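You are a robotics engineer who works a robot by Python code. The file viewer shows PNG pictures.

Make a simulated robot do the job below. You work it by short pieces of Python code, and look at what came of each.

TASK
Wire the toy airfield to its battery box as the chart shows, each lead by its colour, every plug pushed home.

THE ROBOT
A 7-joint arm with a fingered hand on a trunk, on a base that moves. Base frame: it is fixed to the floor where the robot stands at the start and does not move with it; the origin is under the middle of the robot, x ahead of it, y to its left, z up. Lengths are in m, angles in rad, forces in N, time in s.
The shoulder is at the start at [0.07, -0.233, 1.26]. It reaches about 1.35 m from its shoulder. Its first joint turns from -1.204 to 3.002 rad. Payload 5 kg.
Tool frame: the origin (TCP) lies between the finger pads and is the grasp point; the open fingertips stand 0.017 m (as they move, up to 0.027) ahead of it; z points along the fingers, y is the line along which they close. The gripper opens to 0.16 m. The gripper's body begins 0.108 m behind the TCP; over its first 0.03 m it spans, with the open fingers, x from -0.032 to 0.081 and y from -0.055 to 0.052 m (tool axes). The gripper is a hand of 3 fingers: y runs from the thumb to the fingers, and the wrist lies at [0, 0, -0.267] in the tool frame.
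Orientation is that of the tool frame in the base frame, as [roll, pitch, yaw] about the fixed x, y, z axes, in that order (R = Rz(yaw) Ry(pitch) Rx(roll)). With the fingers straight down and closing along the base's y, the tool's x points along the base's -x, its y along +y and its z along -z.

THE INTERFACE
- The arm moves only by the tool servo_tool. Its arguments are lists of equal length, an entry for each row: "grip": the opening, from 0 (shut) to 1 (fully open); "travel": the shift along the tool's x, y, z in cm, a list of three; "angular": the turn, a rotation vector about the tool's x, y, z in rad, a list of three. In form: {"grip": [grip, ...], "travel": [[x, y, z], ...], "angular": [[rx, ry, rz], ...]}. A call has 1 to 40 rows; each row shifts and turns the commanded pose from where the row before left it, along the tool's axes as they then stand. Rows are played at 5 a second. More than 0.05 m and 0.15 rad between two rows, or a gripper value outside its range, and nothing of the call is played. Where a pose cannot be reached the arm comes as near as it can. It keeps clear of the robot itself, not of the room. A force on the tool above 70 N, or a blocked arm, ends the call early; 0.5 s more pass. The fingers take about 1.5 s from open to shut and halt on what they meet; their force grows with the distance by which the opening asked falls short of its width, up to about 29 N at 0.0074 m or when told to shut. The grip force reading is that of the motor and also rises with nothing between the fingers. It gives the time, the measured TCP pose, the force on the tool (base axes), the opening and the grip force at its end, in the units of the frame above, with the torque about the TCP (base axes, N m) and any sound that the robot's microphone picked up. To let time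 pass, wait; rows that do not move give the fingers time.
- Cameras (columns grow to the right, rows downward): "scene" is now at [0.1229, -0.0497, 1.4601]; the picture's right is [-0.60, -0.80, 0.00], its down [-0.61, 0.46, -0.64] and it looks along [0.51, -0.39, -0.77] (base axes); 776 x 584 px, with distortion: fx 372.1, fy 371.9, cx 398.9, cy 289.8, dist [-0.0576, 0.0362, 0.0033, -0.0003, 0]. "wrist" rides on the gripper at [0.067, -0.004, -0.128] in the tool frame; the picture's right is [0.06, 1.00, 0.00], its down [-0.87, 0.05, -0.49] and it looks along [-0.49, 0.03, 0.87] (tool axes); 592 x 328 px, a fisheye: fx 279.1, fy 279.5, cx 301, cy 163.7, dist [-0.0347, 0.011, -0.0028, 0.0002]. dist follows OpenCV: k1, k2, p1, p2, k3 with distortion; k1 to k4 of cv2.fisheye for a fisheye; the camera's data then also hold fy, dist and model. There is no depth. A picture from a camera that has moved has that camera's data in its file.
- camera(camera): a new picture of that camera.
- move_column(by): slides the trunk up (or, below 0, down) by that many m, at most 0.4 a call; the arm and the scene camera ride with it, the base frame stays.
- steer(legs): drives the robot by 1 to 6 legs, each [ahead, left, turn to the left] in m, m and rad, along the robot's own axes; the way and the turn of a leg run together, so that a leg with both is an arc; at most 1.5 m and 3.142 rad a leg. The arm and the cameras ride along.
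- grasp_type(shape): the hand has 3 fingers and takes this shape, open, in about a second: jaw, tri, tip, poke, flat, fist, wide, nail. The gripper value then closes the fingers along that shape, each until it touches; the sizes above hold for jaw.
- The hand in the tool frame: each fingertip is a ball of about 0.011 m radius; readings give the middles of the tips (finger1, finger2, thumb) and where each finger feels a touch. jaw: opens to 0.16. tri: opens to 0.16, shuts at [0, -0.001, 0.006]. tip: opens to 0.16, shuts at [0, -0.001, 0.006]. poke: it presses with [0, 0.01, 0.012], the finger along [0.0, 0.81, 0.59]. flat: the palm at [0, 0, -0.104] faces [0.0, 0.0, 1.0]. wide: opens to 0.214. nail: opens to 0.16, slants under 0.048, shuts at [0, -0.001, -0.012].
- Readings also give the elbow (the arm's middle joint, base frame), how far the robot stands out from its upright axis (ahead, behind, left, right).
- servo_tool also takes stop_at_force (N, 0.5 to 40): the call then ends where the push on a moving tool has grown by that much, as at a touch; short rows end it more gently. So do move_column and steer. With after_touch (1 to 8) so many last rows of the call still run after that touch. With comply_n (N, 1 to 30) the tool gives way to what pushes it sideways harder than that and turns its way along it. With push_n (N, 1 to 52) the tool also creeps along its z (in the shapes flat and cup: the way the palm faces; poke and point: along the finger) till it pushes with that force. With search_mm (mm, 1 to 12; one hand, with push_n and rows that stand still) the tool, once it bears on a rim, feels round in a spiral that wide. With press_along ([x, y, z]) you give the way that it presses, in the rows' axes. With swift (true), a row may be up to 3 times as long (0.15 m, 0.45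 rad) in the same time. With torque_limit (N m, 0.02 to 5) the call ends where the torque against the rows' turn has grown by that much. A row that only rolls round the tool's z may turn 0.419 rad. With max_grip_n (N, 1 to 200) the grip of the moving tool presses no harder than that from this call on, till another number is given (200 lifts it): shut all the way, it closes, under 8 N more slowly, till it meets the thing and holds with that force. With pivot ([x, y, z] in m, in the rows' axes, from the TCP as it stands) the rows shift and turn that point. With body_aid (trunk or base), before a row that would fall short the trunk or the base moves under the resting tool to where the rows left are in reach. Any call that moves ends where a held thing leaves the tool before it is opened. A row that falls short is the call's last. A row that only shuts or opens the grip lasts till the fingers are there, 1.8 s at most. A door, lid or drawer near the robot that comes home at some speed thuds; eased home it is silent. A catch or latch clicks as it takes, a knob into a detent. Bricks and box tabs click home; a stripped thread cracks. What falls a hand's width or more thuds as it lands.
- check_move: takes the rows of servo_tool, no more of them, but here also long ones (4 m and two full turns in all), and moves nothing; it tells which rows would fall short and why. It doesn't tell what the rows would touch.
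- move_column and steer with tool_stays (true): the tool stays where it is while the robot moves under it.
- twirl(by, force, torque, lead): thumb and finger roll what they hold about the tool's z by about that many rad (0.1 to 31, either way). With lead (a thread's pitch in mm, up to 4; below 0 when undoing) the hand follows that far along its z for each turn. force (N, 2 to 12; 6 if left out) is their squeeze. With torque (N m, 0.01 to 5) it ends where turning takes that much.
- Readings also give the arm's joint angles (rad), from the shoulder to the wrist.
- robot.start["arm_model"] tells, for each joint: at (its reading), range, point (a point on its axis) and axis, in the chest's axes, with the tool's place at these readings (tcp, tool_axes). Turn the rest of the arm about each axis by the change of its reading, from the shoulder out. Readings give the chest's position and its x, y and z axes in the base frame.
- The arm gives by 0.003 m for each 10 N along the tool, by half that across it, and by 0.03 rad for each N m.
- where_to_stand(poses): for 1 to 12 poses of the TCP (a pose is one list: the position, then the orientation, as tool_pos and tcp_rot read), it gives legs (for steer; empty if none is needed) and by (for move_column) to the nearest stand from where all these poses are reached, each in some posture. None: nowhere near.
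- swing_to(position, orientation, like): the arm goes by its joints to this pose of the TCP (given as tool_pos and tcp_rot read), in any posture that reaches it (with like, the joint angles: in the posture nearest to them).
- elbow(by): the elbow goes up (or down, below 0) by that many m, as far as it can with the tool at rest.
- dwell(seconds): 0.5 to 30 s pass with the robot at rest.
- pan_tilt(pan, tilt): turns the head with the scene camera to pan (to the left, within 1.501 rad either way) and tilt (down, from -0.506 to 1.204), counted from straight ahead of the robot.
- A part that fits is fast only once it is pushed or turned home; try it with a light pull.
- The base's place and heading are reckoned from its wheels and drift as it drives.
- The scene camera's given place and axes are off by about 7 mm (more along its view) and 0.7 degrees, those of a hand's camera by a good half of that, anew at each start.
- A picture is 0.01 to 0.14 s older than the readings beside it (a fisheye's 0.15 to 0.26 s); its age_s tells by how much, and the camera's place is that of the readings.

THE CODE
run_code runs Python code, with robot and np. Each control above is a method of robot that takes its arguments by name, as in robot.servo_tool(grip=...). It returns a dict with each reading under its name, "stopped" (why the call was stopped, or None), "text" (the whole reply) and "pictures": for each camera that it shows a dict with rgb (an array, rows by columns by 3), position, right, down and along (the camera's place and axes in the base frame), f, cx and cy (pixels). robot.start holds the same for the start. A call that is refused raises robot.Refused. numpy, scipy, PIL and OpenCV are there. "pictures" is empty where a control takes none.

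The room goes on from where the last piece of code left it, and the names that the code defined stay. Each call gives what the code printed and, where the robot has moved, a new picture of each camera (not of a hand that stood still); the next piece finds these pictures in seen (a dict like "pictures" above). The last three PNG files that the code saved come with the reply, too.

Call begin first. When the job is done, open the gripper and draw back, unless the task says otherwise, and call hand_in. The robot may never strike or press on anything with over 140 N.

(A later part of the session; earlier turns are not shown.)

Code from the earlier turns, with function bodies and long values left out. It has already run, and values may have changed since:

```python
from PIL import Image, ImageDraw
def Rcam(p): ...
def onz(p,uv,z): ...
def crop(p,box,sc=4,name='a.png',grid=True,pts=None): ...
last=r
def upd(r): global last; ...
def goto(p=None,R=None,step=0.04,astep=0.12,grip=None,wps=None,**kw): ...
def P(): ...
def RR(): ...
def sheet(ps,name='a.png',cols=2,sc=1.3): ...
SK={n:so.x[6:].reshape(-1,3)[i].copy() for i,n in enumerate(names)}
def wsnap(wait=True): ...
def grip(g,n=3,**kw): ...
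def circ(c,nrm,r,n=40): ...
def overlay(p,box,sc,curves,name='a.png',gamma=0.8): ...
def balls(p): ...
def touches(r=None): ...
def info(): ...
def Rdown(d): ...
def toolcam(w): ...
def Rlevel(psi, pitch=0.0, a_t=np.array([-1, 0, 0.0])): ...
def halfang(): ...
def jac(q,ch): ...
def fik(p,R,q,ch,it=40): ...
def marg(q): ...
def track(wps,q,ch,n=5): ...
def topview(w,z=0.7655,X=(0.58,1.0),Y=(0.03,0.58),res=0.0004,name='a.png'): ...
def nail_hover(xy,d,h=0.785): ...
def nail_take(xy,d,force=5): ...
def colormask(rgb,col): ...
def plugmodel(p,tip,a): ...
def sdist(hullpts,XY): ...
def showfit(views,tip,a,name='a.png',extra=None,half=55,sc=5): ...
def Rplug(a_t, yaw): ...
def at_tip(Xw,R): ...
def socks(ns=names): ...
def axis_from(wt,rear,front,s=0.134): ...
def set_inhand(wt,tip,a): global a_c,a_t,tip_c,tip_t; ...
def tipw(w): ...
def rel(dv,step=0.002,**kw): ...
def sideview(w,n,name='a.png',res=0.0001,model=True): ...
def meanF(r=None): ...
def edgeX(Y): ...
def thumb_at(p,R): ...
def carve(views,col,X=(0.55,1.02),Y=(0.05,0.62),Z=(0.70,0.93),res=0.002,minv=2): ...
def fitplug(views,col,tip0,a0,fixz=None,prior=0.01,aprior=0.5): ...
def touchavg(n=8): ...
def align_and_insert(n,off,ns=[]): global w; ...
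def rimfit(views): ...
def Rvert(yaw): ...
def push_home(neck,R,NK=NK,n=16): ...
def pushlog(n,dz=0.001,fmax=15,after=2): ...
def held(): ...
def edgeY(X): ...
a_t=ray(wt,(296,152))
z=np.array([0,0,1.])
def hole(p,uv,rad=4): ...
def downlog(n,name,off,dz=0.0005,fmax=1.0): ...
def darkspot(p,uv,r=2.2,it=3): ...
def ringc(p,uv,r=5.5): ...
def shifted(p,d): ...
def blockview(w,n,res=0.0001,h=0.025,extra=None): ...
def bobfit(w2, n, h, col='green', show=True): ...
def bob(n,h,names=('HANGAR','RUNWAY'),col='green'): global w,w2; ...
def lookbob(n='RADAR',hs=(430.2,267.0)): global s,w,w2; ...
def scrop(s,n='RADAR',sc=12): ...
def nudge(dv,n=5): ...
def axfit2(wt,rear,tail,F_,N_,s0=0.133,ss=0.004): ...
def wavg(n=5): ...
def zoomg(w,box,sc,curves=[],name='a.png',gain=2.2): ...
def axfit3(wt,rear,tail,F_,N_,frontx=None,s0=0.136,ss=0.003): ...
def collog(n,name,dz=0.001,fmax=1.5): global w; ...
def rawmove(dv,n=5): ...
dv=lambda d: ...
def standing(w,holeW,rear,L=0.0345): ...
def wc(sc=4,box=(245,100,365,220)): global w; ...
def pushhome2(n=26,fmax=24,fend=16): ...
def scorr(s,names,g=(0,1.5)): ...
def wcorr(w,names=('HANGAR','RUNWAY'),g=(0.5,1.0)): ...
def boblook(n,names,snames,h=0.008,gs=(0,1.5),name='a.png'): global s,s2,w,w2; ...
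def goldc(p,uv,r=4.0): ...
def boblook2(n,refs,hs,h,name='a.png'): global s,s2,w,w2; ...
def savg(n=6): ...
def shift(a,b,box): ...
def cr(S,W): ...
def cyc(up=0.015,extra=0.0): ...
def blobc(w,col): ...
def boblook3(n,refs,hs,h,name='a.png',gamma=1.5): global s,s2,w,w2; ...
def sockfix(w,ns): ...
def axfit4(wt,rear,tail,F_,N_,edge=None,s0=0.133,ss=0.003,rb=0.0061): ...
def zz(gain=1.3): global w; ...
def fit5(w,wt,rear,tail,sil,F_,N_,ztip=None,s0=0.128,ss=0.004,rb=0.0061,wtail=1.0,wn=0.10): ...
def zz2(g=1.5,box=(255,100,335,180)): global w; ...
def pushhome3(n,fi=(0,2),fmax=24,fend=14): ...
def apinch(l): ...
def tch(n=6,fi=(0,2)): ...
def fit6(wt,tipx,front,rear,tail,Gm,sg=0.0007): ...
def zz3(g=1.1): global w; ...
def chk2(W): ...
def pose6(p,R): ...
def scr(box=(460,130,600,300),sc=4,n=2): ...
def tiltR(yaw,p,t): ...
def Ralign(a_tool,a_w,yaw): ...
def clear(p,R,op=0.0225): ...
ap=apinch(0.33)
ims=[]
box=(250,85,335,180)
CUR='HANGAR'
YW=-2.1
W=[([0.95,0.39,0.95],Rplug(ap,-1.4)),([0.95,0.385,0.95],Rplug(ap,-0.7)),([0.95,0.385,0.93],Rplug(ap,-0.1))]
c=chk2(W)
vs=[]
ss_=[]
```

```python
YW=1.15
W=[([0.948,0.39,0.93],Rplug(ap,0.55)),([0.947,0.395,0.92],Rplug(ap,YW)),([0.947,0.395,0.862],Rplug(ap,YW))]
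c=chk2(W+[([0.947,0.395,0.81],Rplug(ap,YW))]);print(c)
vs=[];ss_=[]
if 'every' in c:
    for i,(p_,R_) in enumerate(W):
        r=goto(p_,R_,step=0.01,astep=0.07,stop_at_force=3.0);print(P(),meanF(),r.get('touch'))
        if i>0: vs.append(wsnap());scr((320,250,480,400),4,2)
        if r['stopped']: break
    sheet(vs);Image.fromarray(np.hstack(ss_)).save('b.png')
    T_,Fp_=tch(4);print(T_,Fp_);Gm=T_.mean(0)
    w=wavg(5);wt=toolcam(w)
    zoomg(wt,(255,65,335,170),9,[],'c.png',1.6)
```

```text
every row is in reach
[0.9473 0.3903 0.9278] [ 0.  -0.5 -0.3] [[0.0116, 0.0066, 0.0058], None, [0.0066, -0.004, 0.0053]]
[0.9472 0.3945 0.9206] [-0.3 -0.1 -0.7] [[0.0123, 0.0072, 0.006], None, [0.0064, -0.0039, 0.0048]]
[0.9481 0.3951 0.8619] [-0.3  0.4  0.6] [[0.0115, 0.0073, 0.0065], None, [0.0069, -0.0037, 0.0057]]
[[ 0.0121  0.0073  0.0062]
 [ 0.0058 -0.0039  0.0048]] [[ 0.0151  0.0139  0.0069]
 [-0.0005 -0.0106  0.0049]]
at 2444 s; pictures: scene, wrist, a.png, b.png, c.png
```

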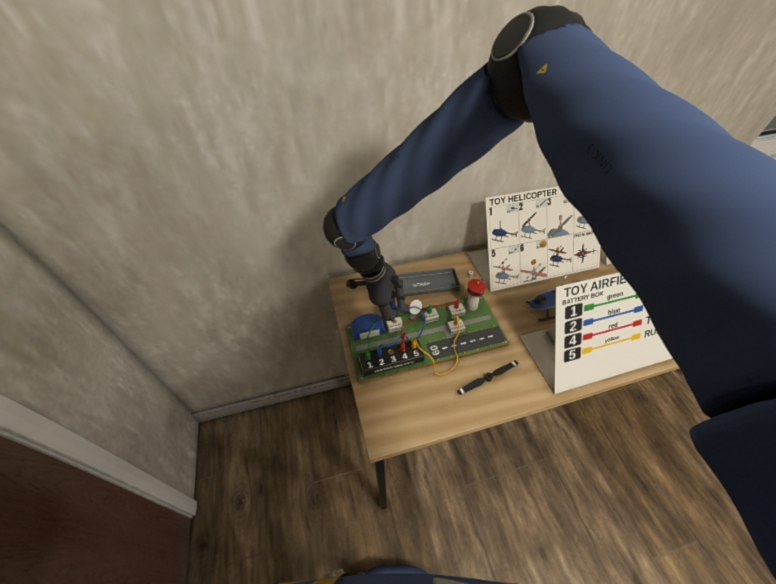

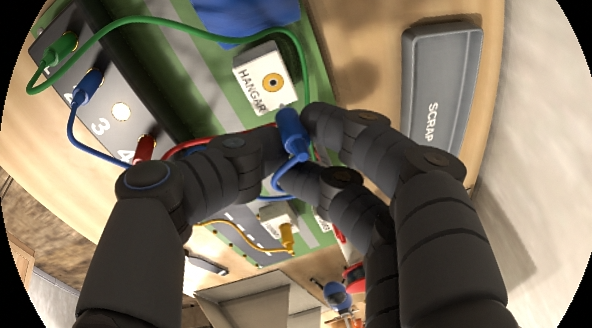

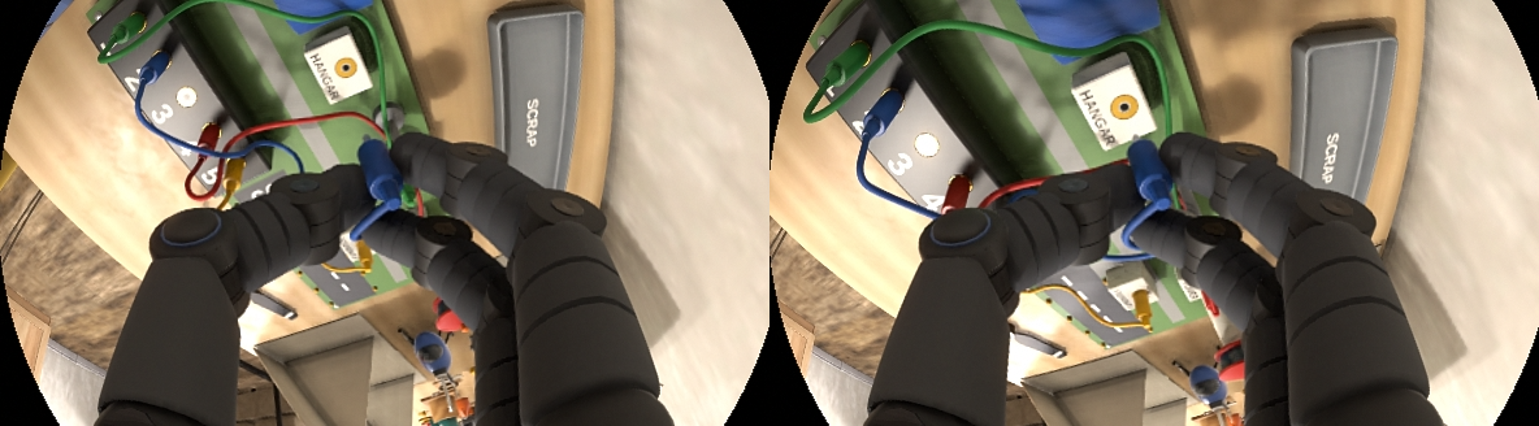

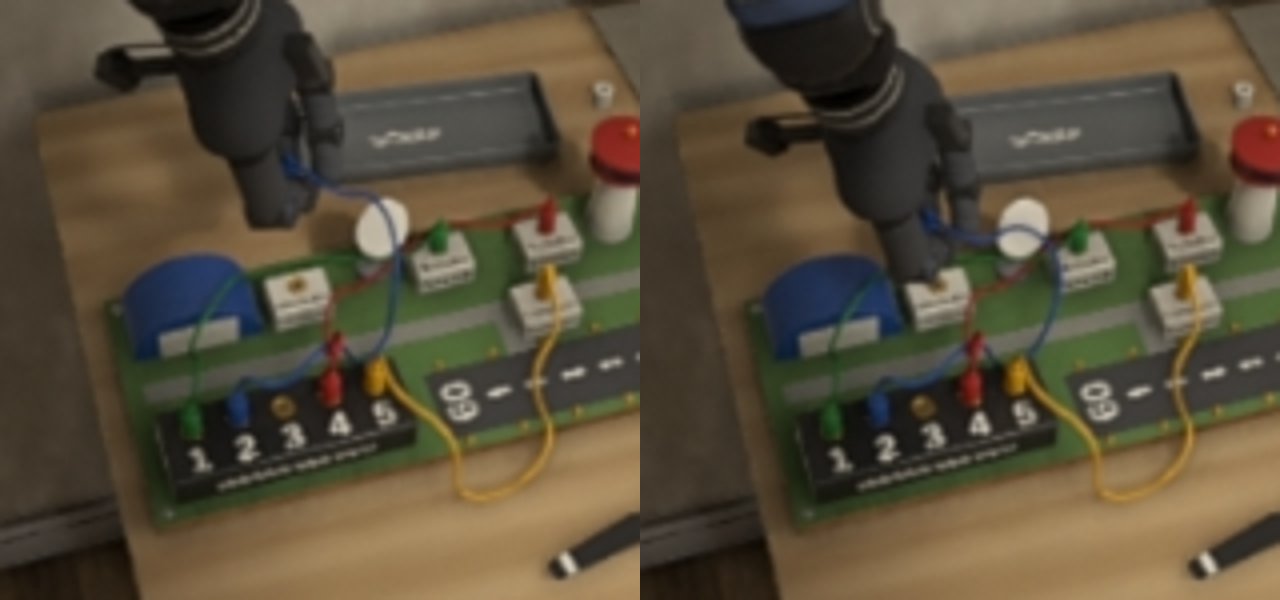

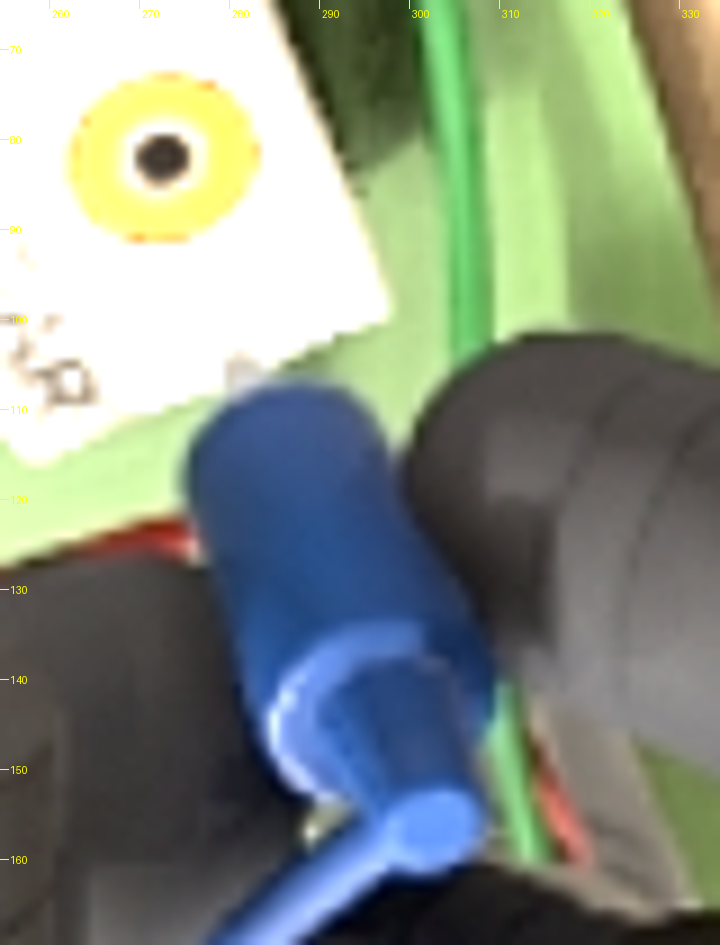

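```python
tp,a=fit6(wt,(282.0,106.5),(286.5,117.3),(296.5,143.7),(302.3,156.3),Gm)
set_inhand(wt,tp,a)
H=onz(w,np.array([272.6,82.1]),SK[CUR][2]);off=H-SK[CUR];print(off)
R=Rplug(a_t,YW)
pt=at_tip(H+[0,0,0.009],R);print(pt,chk2([(pt,R),(pt-[0,0,0.025],R)]),R[:,2])
goto(pt,R,step=0.005,astep=0.03,stop_at_force=2.5);upd(robot.dwell(seconds=1));info()
w=wavg(5)
print(tipw(w)-H)
a1=np.array(zoomg(w,(255,75,325,170),9,plugmodel(w,tipw(w),Rcam(w)@a_c)+[circ(SK[CUR]+off,z,0.0025),circ(SK[CUR]+off,z,0.0075)],'a.png',1.1));a2=np.array(zoomg(w,(255,75,325,170),9,[],'a.png',1.1))
Image.fromarray(np.hstack([a1,a2])).save('a.png')
```

```text
res [-0.3 -0.9  0.1  1.   0.7  0.7 -1.  -1.  -0.2 -0.5 -0.1 -0.3] tp [ 0.0145 -0.0056  0.0348] a [ 0.1746 -0.2506  0.9522] along 0.030721950310089625
[0.0004 0.0001 0.    ]
[0.9449 0.3928 0.839 ] every row is in reach [ 0.1633 -0.2581 -0.9522]
t 2446.0 p [0.9462 0.3916 0.8388] F [ 0.3 -0.3  0.8] op 0.0002 gf 8.8 tips [[0.0151, 0.0139, 0.0069], [-0.0151, 0.0049, 0.0035], [-0.0005, -0.0106, 0.0049]] touch [[0.0117, 0.0061, 0.0064], None, [0.0057, -0.0042, 0.0049]] h [0.073  0.0794 0.0716] {}
[-0.0003 -0.0014  0.0085]
at 2446 s; pictures: scene, wrist, a.png
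```

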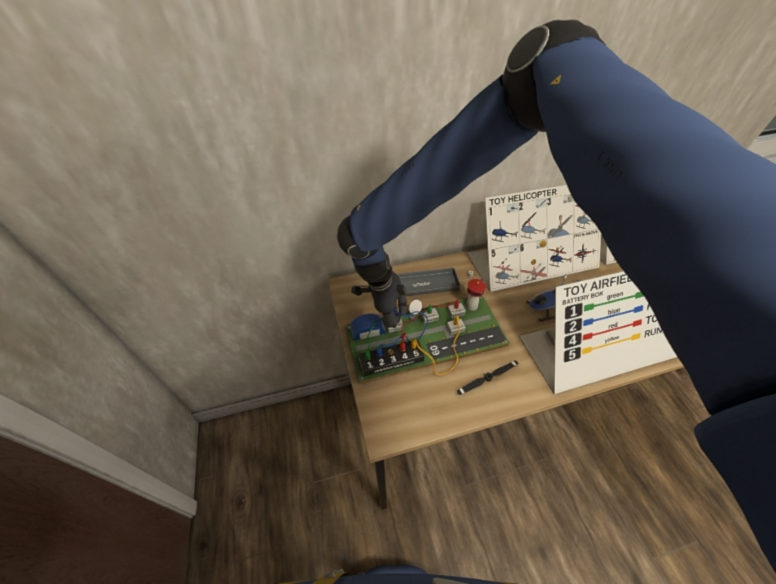

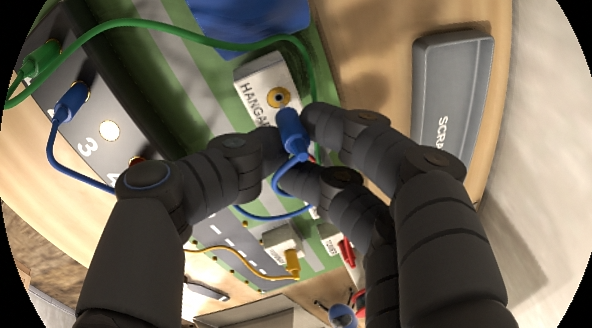

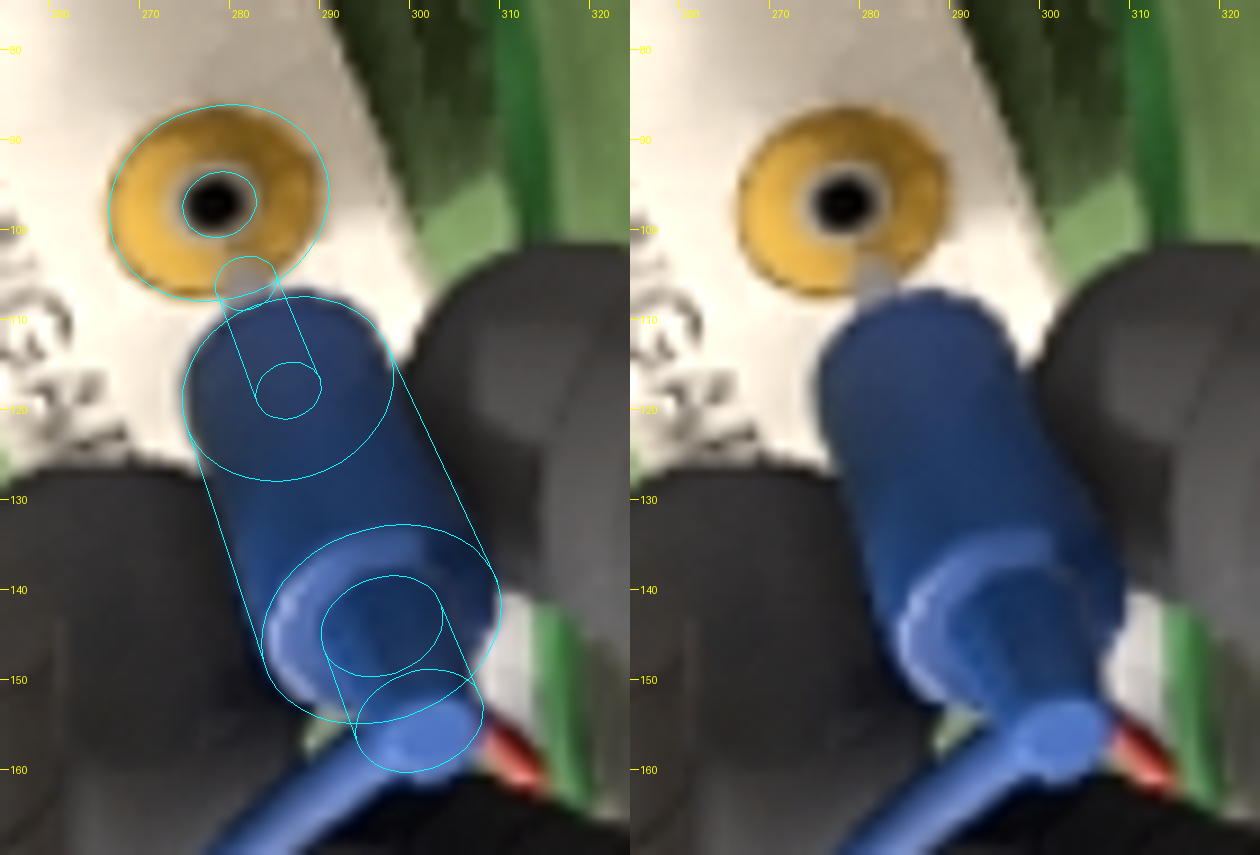

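```python
H=onz(w,np.array([278.3,97.0]),SK[CUR][2]);off=H-SK[CUR];e=tipw(w)-H;print(e)
rawmove([-e[0],-e[1],0])
ims=[];box=(260,82,310,132)
zz3()
upd(robot.move_column(by=-0.005));upd(robot.dwell(seconds=0.8));print(meanF());zz3()
collog(2,CUR,fmax=1.0);zz3()
Image.fromarray(np.hstack(ims)).save('a.png')
```

```text
[-0.     -0.0017  0.0085]
[0.9442 0.3934 0.8385] [ 0.   0.1 -0.1] 9.1 [[0.0105, 0.0075, 0.0062], None, [0.0052, -0.0039, 0.005]]
[-0.1 -0.1 -0.1]
0 [0.001  0.001  0.0037] [-0. -0.  0.]
1 [0.0009 0.0007 0.0032] [ 0.2 -0.2  0. ]
at 2454 s; pictures: scene, wrist, a.png
```

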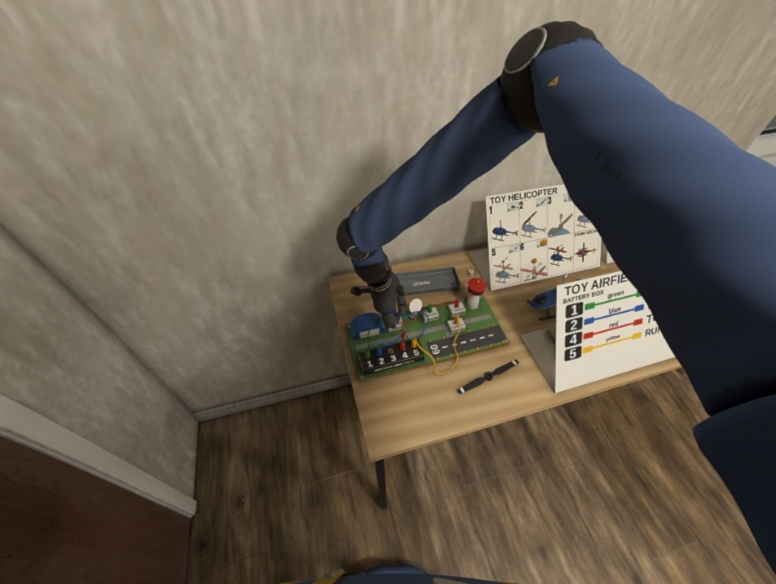

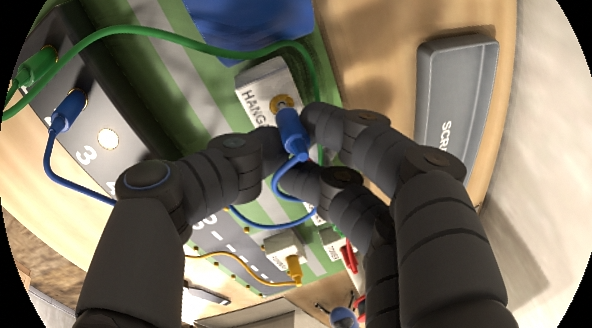

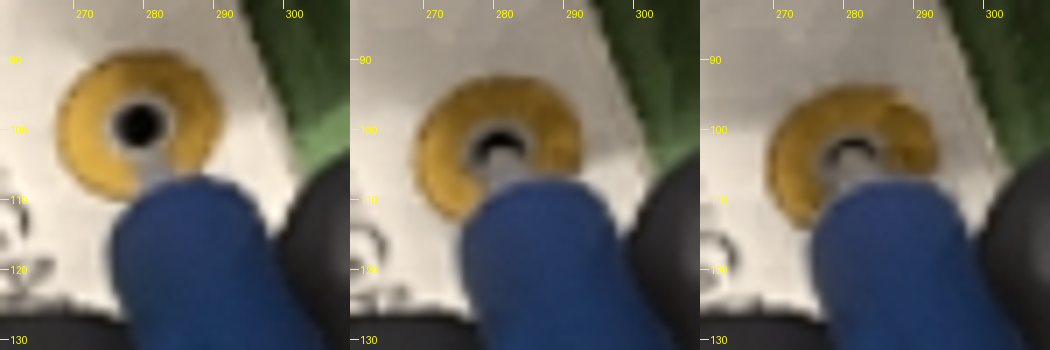

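```python
ims=[];box=(260,85,320,165)
collog(5,CUR,fmax=1.2);zz3()
pushhome3(4,fmax=5);zz3()
grip(0.0,n=3,max_grip_n=12);print(meanF())
pushhome3(4,fmax=8);zz3()
Image.fromarray(np.hstack(ims)).save('a.png')
```

```text
0 [-0.      0.0004  0.0019] [-0.   0.   0.1]
1 [ 0.0006 -0.0001  0.0009] [-0.1 -0.2  0.2]
2 [ 0.0006 -0.0004 -0.0016] [-0.1  0.4 -0. ]
3 [ 0.0006 -0.0003 -0.0021] [-0.   0.1  0.1]
4 [ 0.0009  0.0008 -0.0038] [ 0.1 -0.  -0.1]
0 z 0.8257 F [ 0.4 -0.2  1.8] gf 8.7 [[0.0123, 0.0078, 0.0058], None, [0.0065, -0.0034, 0.0048]] []
1 z 0.8254 F [ 0.  -0.4  3.3] gf 9.4 [[0.0119, 0.008, 0.0066], None, [0.0056, -0.0025, 0.0046]] []
2 z 0.8267 F [-0.  -0.7  5.4] gf 9.2 [[0.0121, 0.0081, 0.0052], None, [0.0057, -0.0026, 0.0051]] []
[ 0.2 -0.6  5. ]
0 z 0.8265 F [ 0.3 -0.7  5.8] gf 11.8 [[0.0112, 0.0086, 0.0059], None, [0.006, -0.002, 0.0054]] []
1 z 0.8252 F [-0.5 -0.5  8.6] gf 12.5 [[0.0113, 0.0084, 0.0058], None, [0.006, -0.0025, 0.0055]] []
at 2468 s; pictures: scene, wrist, a.png
```

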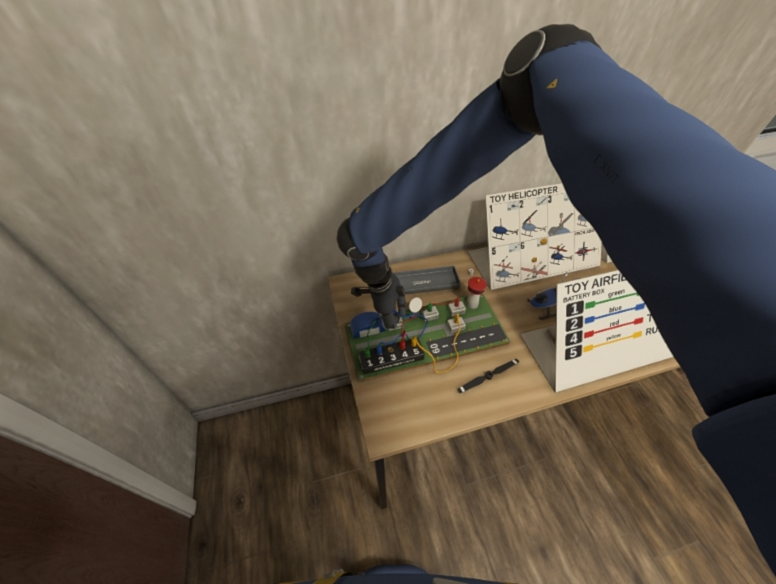

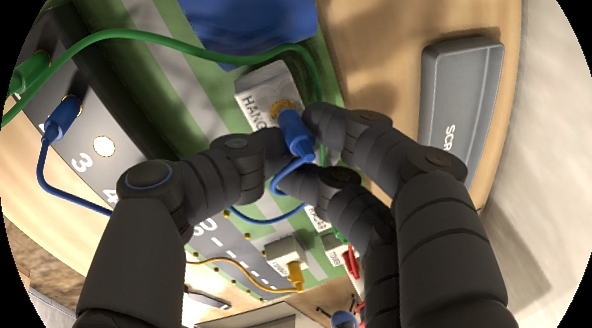

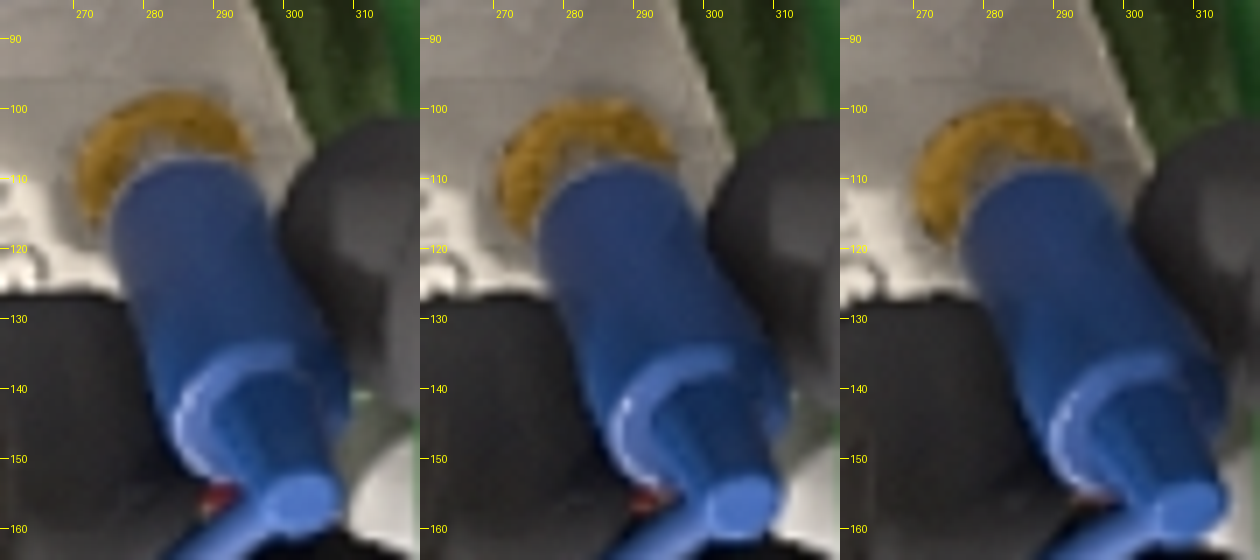

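```python
w=wavg(3)
H=onz(w,np.array([283.0,110.0]),SK[CUR][2]);print(H-SK[CUR])
A,aa,t=standing(w,H,(301.5,145.3),L=0.033);print(A-H,aa)
dn_=np.array([aa[0],aa[1],0])*0.027;print(dn_)
ims=[]
rawmove(dn_*0.5);rawmove(dn_*0.5);zz3()
pushhome3(2,fmax=9);zz3()
Image.fromarray(np.hstack(ims)).save('a.png')
```

```text
[0.0008 0.0007 0.    ]
[ 0.002  -0.0015  0.0329] [-0.0615  0.0442 -0.9971]
[-0.0017  0.0012  0.    ]
[0.945  0.3941 0.8251] [ 0.5 -1.2  8.4] 11.5 [[0.0116, 0.0087, 0.0059], None, [0.0061, -0.0021, 0.0054]]
[0.9443 0.3937 0.8255] [ 0.3 -1.1  8.6] 12.4 [[0.0121, 0.0086, 0.0059], None, [0.006, -0.0022, 0.0054]]
0 z 0.8241 F [ 0.5 -1.1  9.8] gf 11.5 [[0.0121, 0.0082, 0.0061], None, [0.0053, -0.0013, 0.0032]] []
at 2472 s; pictures: scene, wrist, a.png
```

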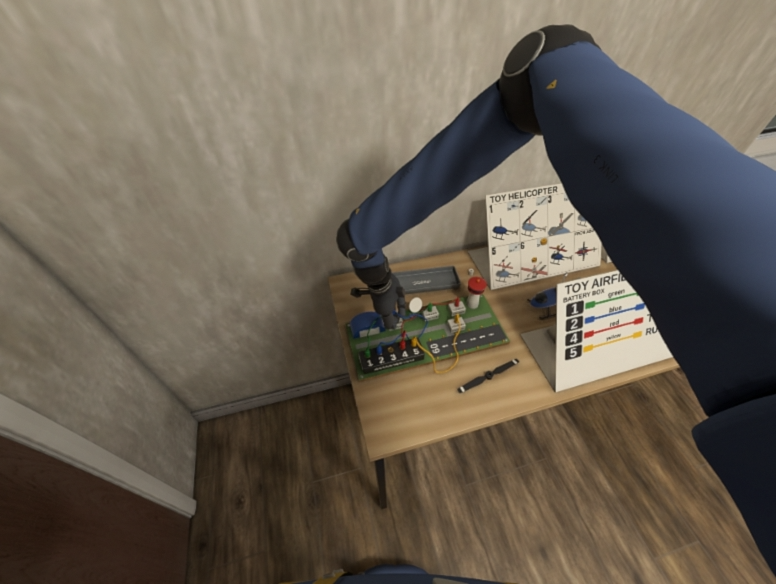

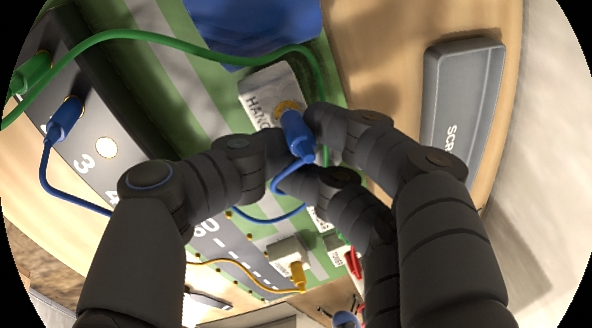

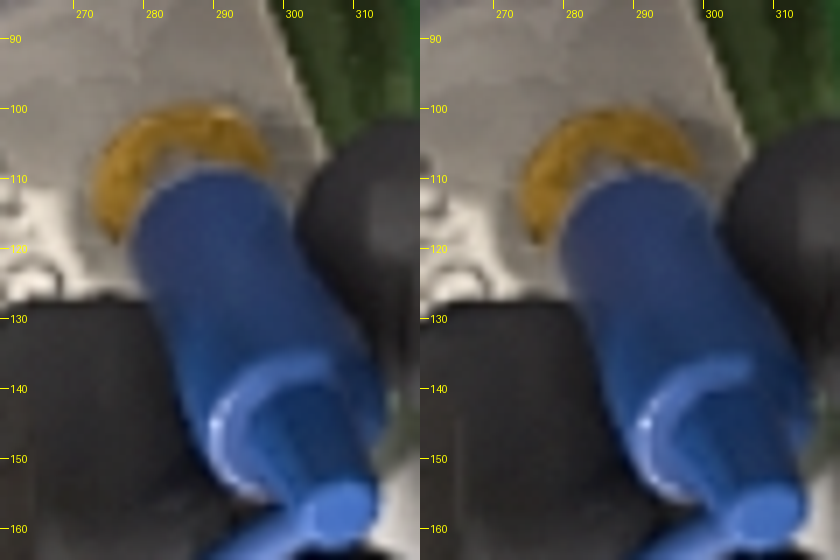

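```python
ims=[]
rawmove([0,0,0.0025]);rawmove([0,0,0.002]);upd(robot.dwell(seconds=1.5));print(meanF(),last['ft_torque'])
w=wavg(6)
a1=np.array(zoomg(w,(260,85,325,170),10,[],'a.png',1.4))
s=savg(4);crop(s,(360,280,450,350),10,'b.png',grid=False)
info()
```

```text
[0.9436 0.3949 0.8253] [ 0.1 -0.7  4. ] 12.0 [[0.0121, 0.0091, 0.0056], None, [0.0066, -0.0005, 0.0049]]
[0.9438 0.3951 0.8256] [ 0.3 -0.7  1.6] 12.4 [[0.0124, 0.0092, 0.0059], None, [0.006, -0.0021, 0.0046]]
[ 0.2 -0.5  1.1] [-0.01, -0.03, -0.03]
t 2476.3 p [0.9438 0.3951 0.8256] F [ 0.3 -0.2  1. ] op 0.0002 gf 12.3 tips [[0.0153, 0.016, 0.0078], [-0.0144, 0.0042, 0.0031], [0.0, -0.0096, 0.0036]] touch [[0.0121, 0.0095, 0.0055], None, [0.0058, -0.0019, 0.0054]] h [0.0594 0.0663 0.0598] {}
at 2476 s; pictures: scene, wrist, a.png, b.png
```

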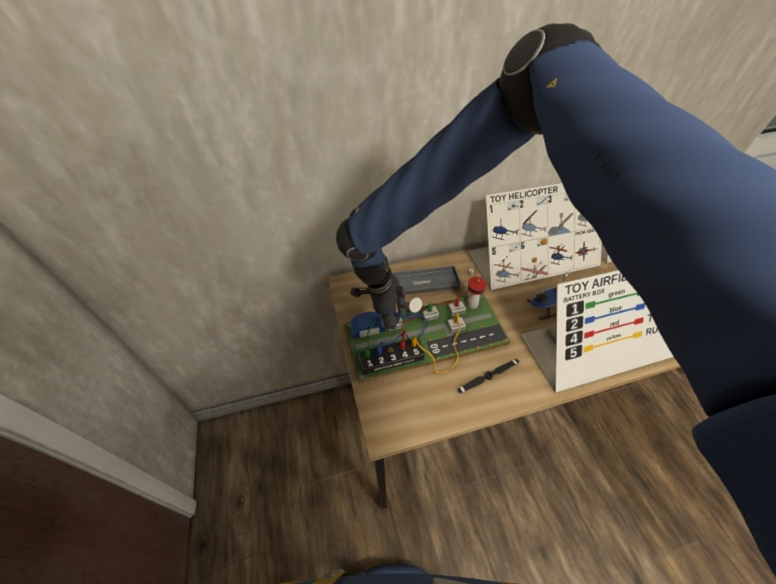

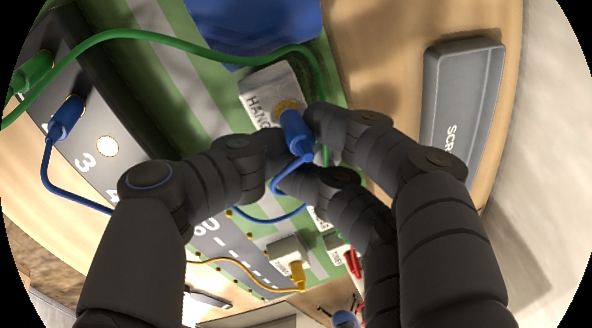

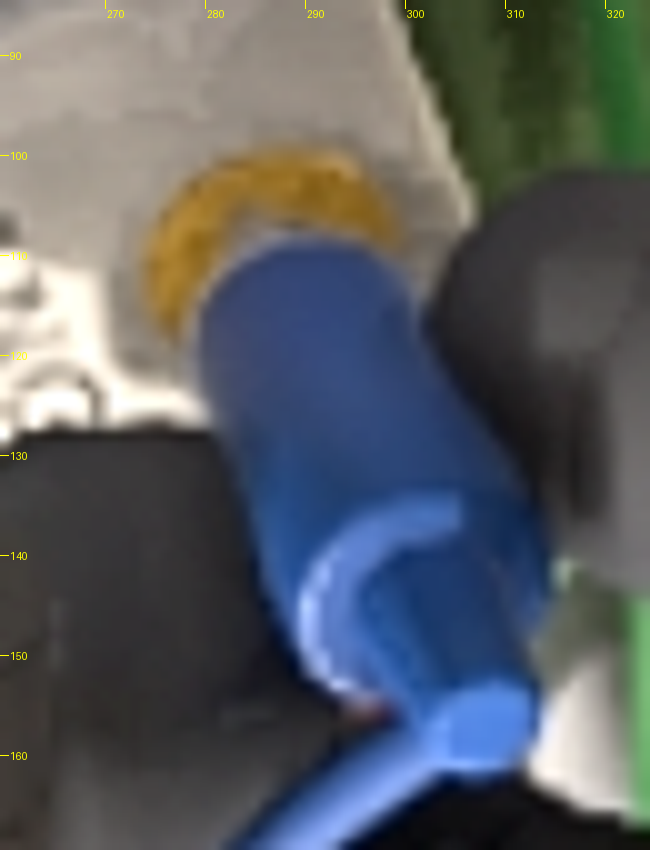

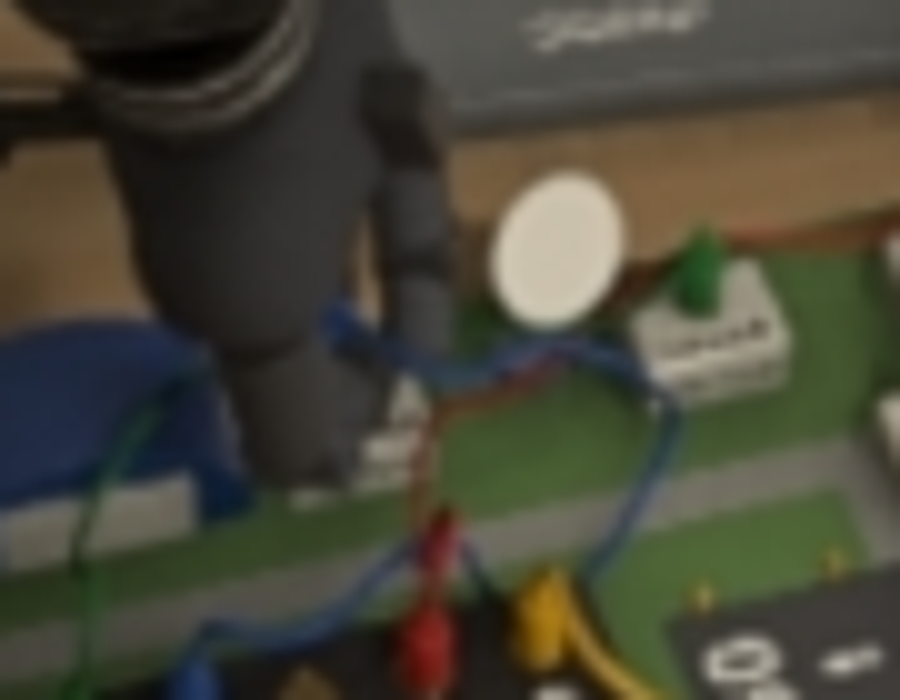

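```python
H=onz(w,np.array([286.5,110.3]),SK[CUR][2]);print(H-SK[CUR])
for L in (0.033,0.034,0.035):
    A,aa,t=standing(w,H,(301.7,144.5),L=L);print(L,(A-H).round(4),aa.round(3),t)
T_,Fp_=tch(4);Gm=T_.mean(0);wt=toolcam(w)
tp,a=fit6(wt,None,(290.3,118.6),(301.7,144.5),(307.5,157.2),Gm)
print('axis world',w['R']@a,'tip-H',w['P']+w['R']@tp-H)
```

```text
[-0.      0.0013  0.    ]
0.033 [0.0005 0.0001 0.033 ] [-0.016 -0.004 -1.   ] 0.13215963366137506
0.034 [0.0005 0.001  0.034 ] [-0.015 -0.029 -0.999] 0.1308660445717661
0.035 [0.0005 0.0018 0.0349] [-0.015 -0.052 -0.999] 0.12959665556495298
res [-0.1 -0.2  0.5  0.8 -0.5 -0.8  0.1  0.1  0.  -0.4] tp [ 0.0144 -0.0045  0.0344] a [ 0.1779 -0.2656  0.9475] along 0.030447760307477346
axis world [-0.0164  0.006  -0.9998] tip-H [-0.      0.0005 -0.0038]
at 2478 s; pictures: scene, wrist
```

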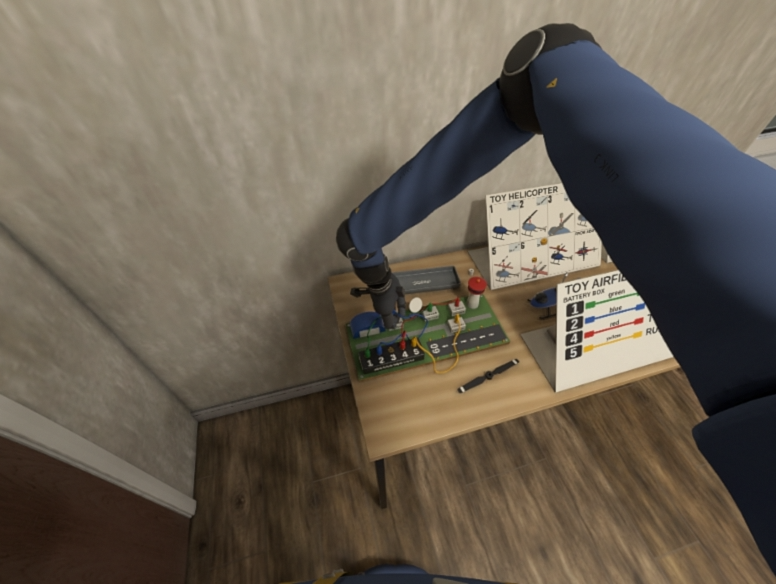

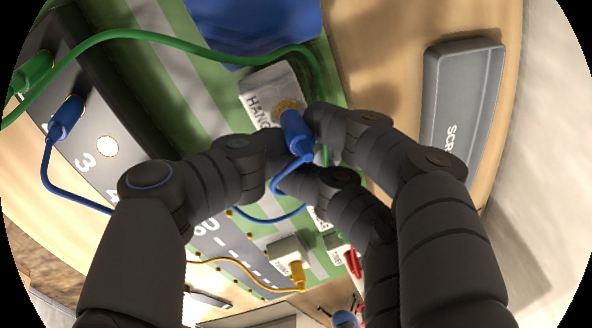

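```python
def collar(w):
    im=w['rgb'].astype(float);Y,X=np.mgrid[90:125,266:305];r,g,b=[im[Y,X,i] for i in range(3)]
    m=((r-b)>0.45*r)&(r>60)
    top=[Y[:,0][m[:,j]].min() for j in range(m.shape[1]) if m[:,j].any()]
    return (round(X[m].mean(),1),round(Y[m].mean(),1),int(m.sum()))
def trial(dxy,n=3):
    rawmove([0,0,0.002]);rawmove([dxy[0],dxy[1],0]);rawmove([0,0,-0.002])
    pushhome3(n,fmax=5.5);w=wavg(2);print('collar',collar(w));return meanF()
print(collar(w))
F=trial((0,-0.0009))
ims=[];zz3();Image.fromarray(np.hstack(ims)).save('a.png')
```

```text
(np.float64(285.0), np.float64(106.3), 198)
[0.9438 0.3945 0.8278] [-0.2 -0.   0.2] 11.8 [[0.0118, 0.0085, 0.0061], None, [0.006, -0.0028, 0.005]]
[0.9441 0.3937 0.8274] [ 0.2 -0.  -0. ] 11.6 [[0.0116, 0.0095, 0.0063], None, [0.006, -0.0019, 0.0048]]
[0.9435 0.3942 0.8258] [ 0.1 -0.2 -0.2] 12.0 [[0.0117, 0.0084, 0.0061], None, [0.0062, -0.002, 0.0047]]
0 z 0.8251 F [0.2 0.1 2.8] gf 12.1 [[0.0119, 0.0093, 0.0054], None, [0.0055, -0.0012, 0.0051]] []
1 z 0.8250 F [ 0.  -0.3  3.5] gf 12.3 [[0.0115, 0.0088, 0.0055], None, [0.0055, -0.0025, 0.005]] []
2 z 0.8247 F [-0.3 -0.6  6. ] gf 12.1 [[0.0119, 0.0083, 0.0065], None, [0.006, -0.0009, 0.0046]] []
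collar (np.float64(284.7), np.float64(106.0), 206)
at 2485 s; pictures: scene, wrist, a.png
```

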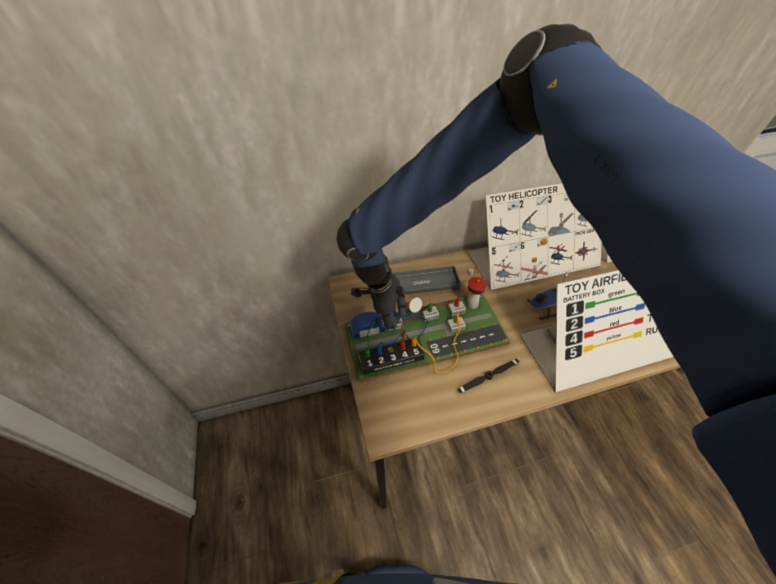

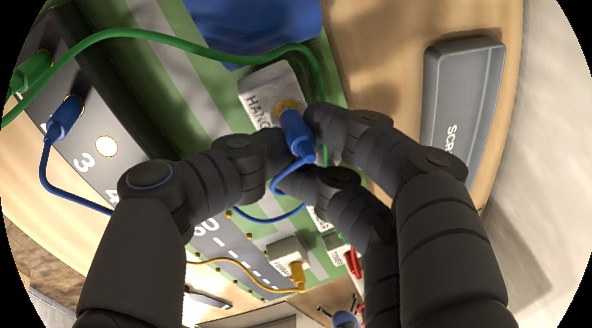

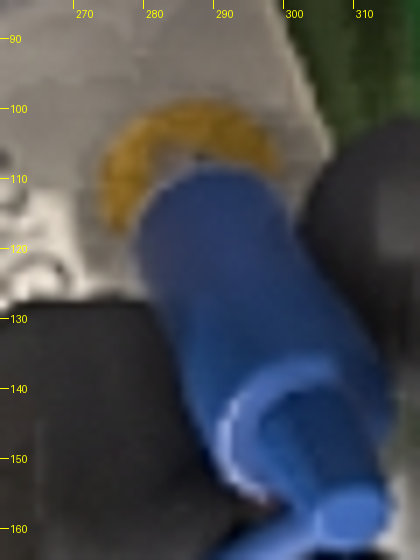

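```python
prev=np.zeros(2)
for dx,dy in [(0.0015,0),(0,0.0015),(-0.0015,0),(0,-0.0015),(0.003,0),(0,0.003),(-0.003,0),(0,-0.003),(0,0)]:
    cur=np.array([dx,dy]);print((dx,dy),end=' ')
    F=rawmove(np.r_[cur-prev,0],n=4);prev=cur
    if F[2]<3.2 or not last.get('touch') or last['touch'][0] is None: break
ims=[];zz3();print(collar(w),prev);Image.fromarray(np.hstack(ims)).save('a.png')
```

```text
(0.0015, 0) [0.9456 0.3944 0.825 ] [-1.2 -0.8  6. ] 12.7 [[0.012, 0.0084, 0.006], None, [0.0067, -0.0026, 0.0057]]
(0, 0.0015) [0.9437 0.395  0.825 ] [-0.5 -1.3  6.5] 12.2 [[0.012, 0.0085, 0.0061], None, [0.005, -0.001, 0.0043]]
(-0.0015, 0) [0.9426 0.3932 0.8247] [ 1.1 -0.6  5.6] 12.4 [[0.0119, 0.0087, 0.006], None, [0.0048, -0.0011, 0.0047]]
(0, -0.0015) [0.9438 0.393  0.8254] [ 0.2 -0.4  5.7] 12.4 [[0.0127, 0.0085, 0.0065], None, [0.0067, -0.0006, 0.0051]]
(0.003, 0) [0.9457 0.3925 0.824 ] [-2.3 -0.7  6. ] 11.9 [[0.0118, 0.0091, 0.0062], None, [0.0063, -0.0012, 0.0052]]
(0, 0.003) [0.944 0.396 0.824] [-0.2 -1.8  6.9] 12.1 [[0.0117, 0.0096, 0.0059], None, [0.0056, -0.0011, 0.0052]]
(-0.003, 0) [0.9413 0.3951 0.8243] [ 2.3 -0.5  5.8] 11.8 [[0.0117, 0.0084, 0.0076], None, [0.0047, -0.0011, 0.0041]]
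(0, -0.003) [0.9429 0.3918 0.8253] [0.3 0.2 5.2] 12.4 [[0.0115, 0.0089, 0.0061], None, [0.0049, -0.0006, 0.0044]]
(0, 0) [0.9423 0.3929 0.8241] [-0.  -0.3  4.4] 12.5 [[0.012, 0.0091, 0.0058], None, [0.0048, -0.0007, 0.005]]
(np.float64(284.7), np.float64(105.9), 216) [0 0]
at 2494 s; pictures: scene, wrist, a.png
```

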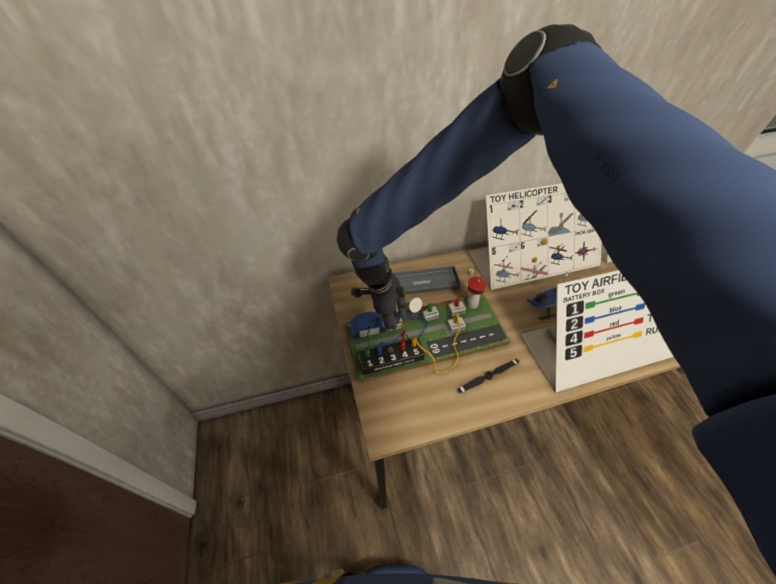

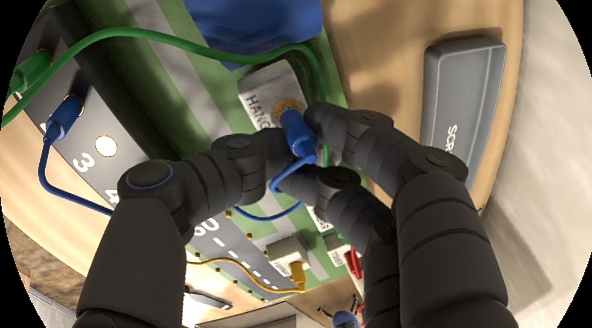

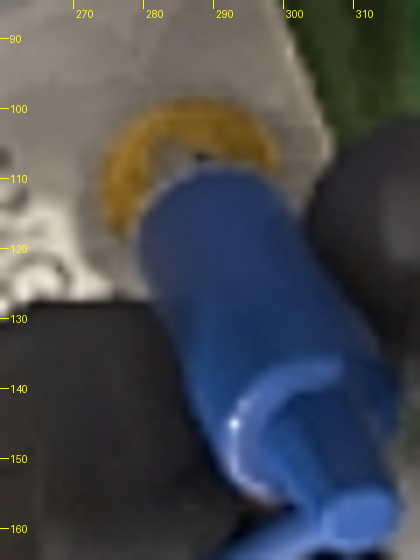

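```python
rawmove([0,0,0.004]);rawmove([0,0,0.004]);rawmove([0,0,0.006])
T_,Fp_=tch(4);Gm=T_.mean(0);print(T_)
w=wavg(8);wt=toolcam(w)
a1=np.array(zoomg(w,(260,85,325,170),10,[],'a.png',1.3))
a2=np.array(zoomg(w,(268,88,300,120),26,[],'b.png',1.3))
```

```text
[0.9449 0.3932 0.8271] [0.2 0.2 0.1] 12.1 [[0.0122, 0.0091, 0.0054], None, [0.0055, -0.0018, 0.0042]]
[0.9442 0.3943 0.8313] [-0.2 -0.3  0.3] 11.9 [[0.0115, 0.0095, 0.0058], None, [0.0052, -0.0008, 0.005]]
[0.9433 0.3937 0.8376] [-0.1 -0.  -0.1] 11.8 [[0.0123, 0.009, 0.0068], None, [0.0044, -0.0011, 0.0048]]
[[ 0.0121  0.0091  0.0062]
 [ 0.0049 -0.0014  0.005 ]]
at 2500 s; pictures: scene, wrist, a.png, b.png
```

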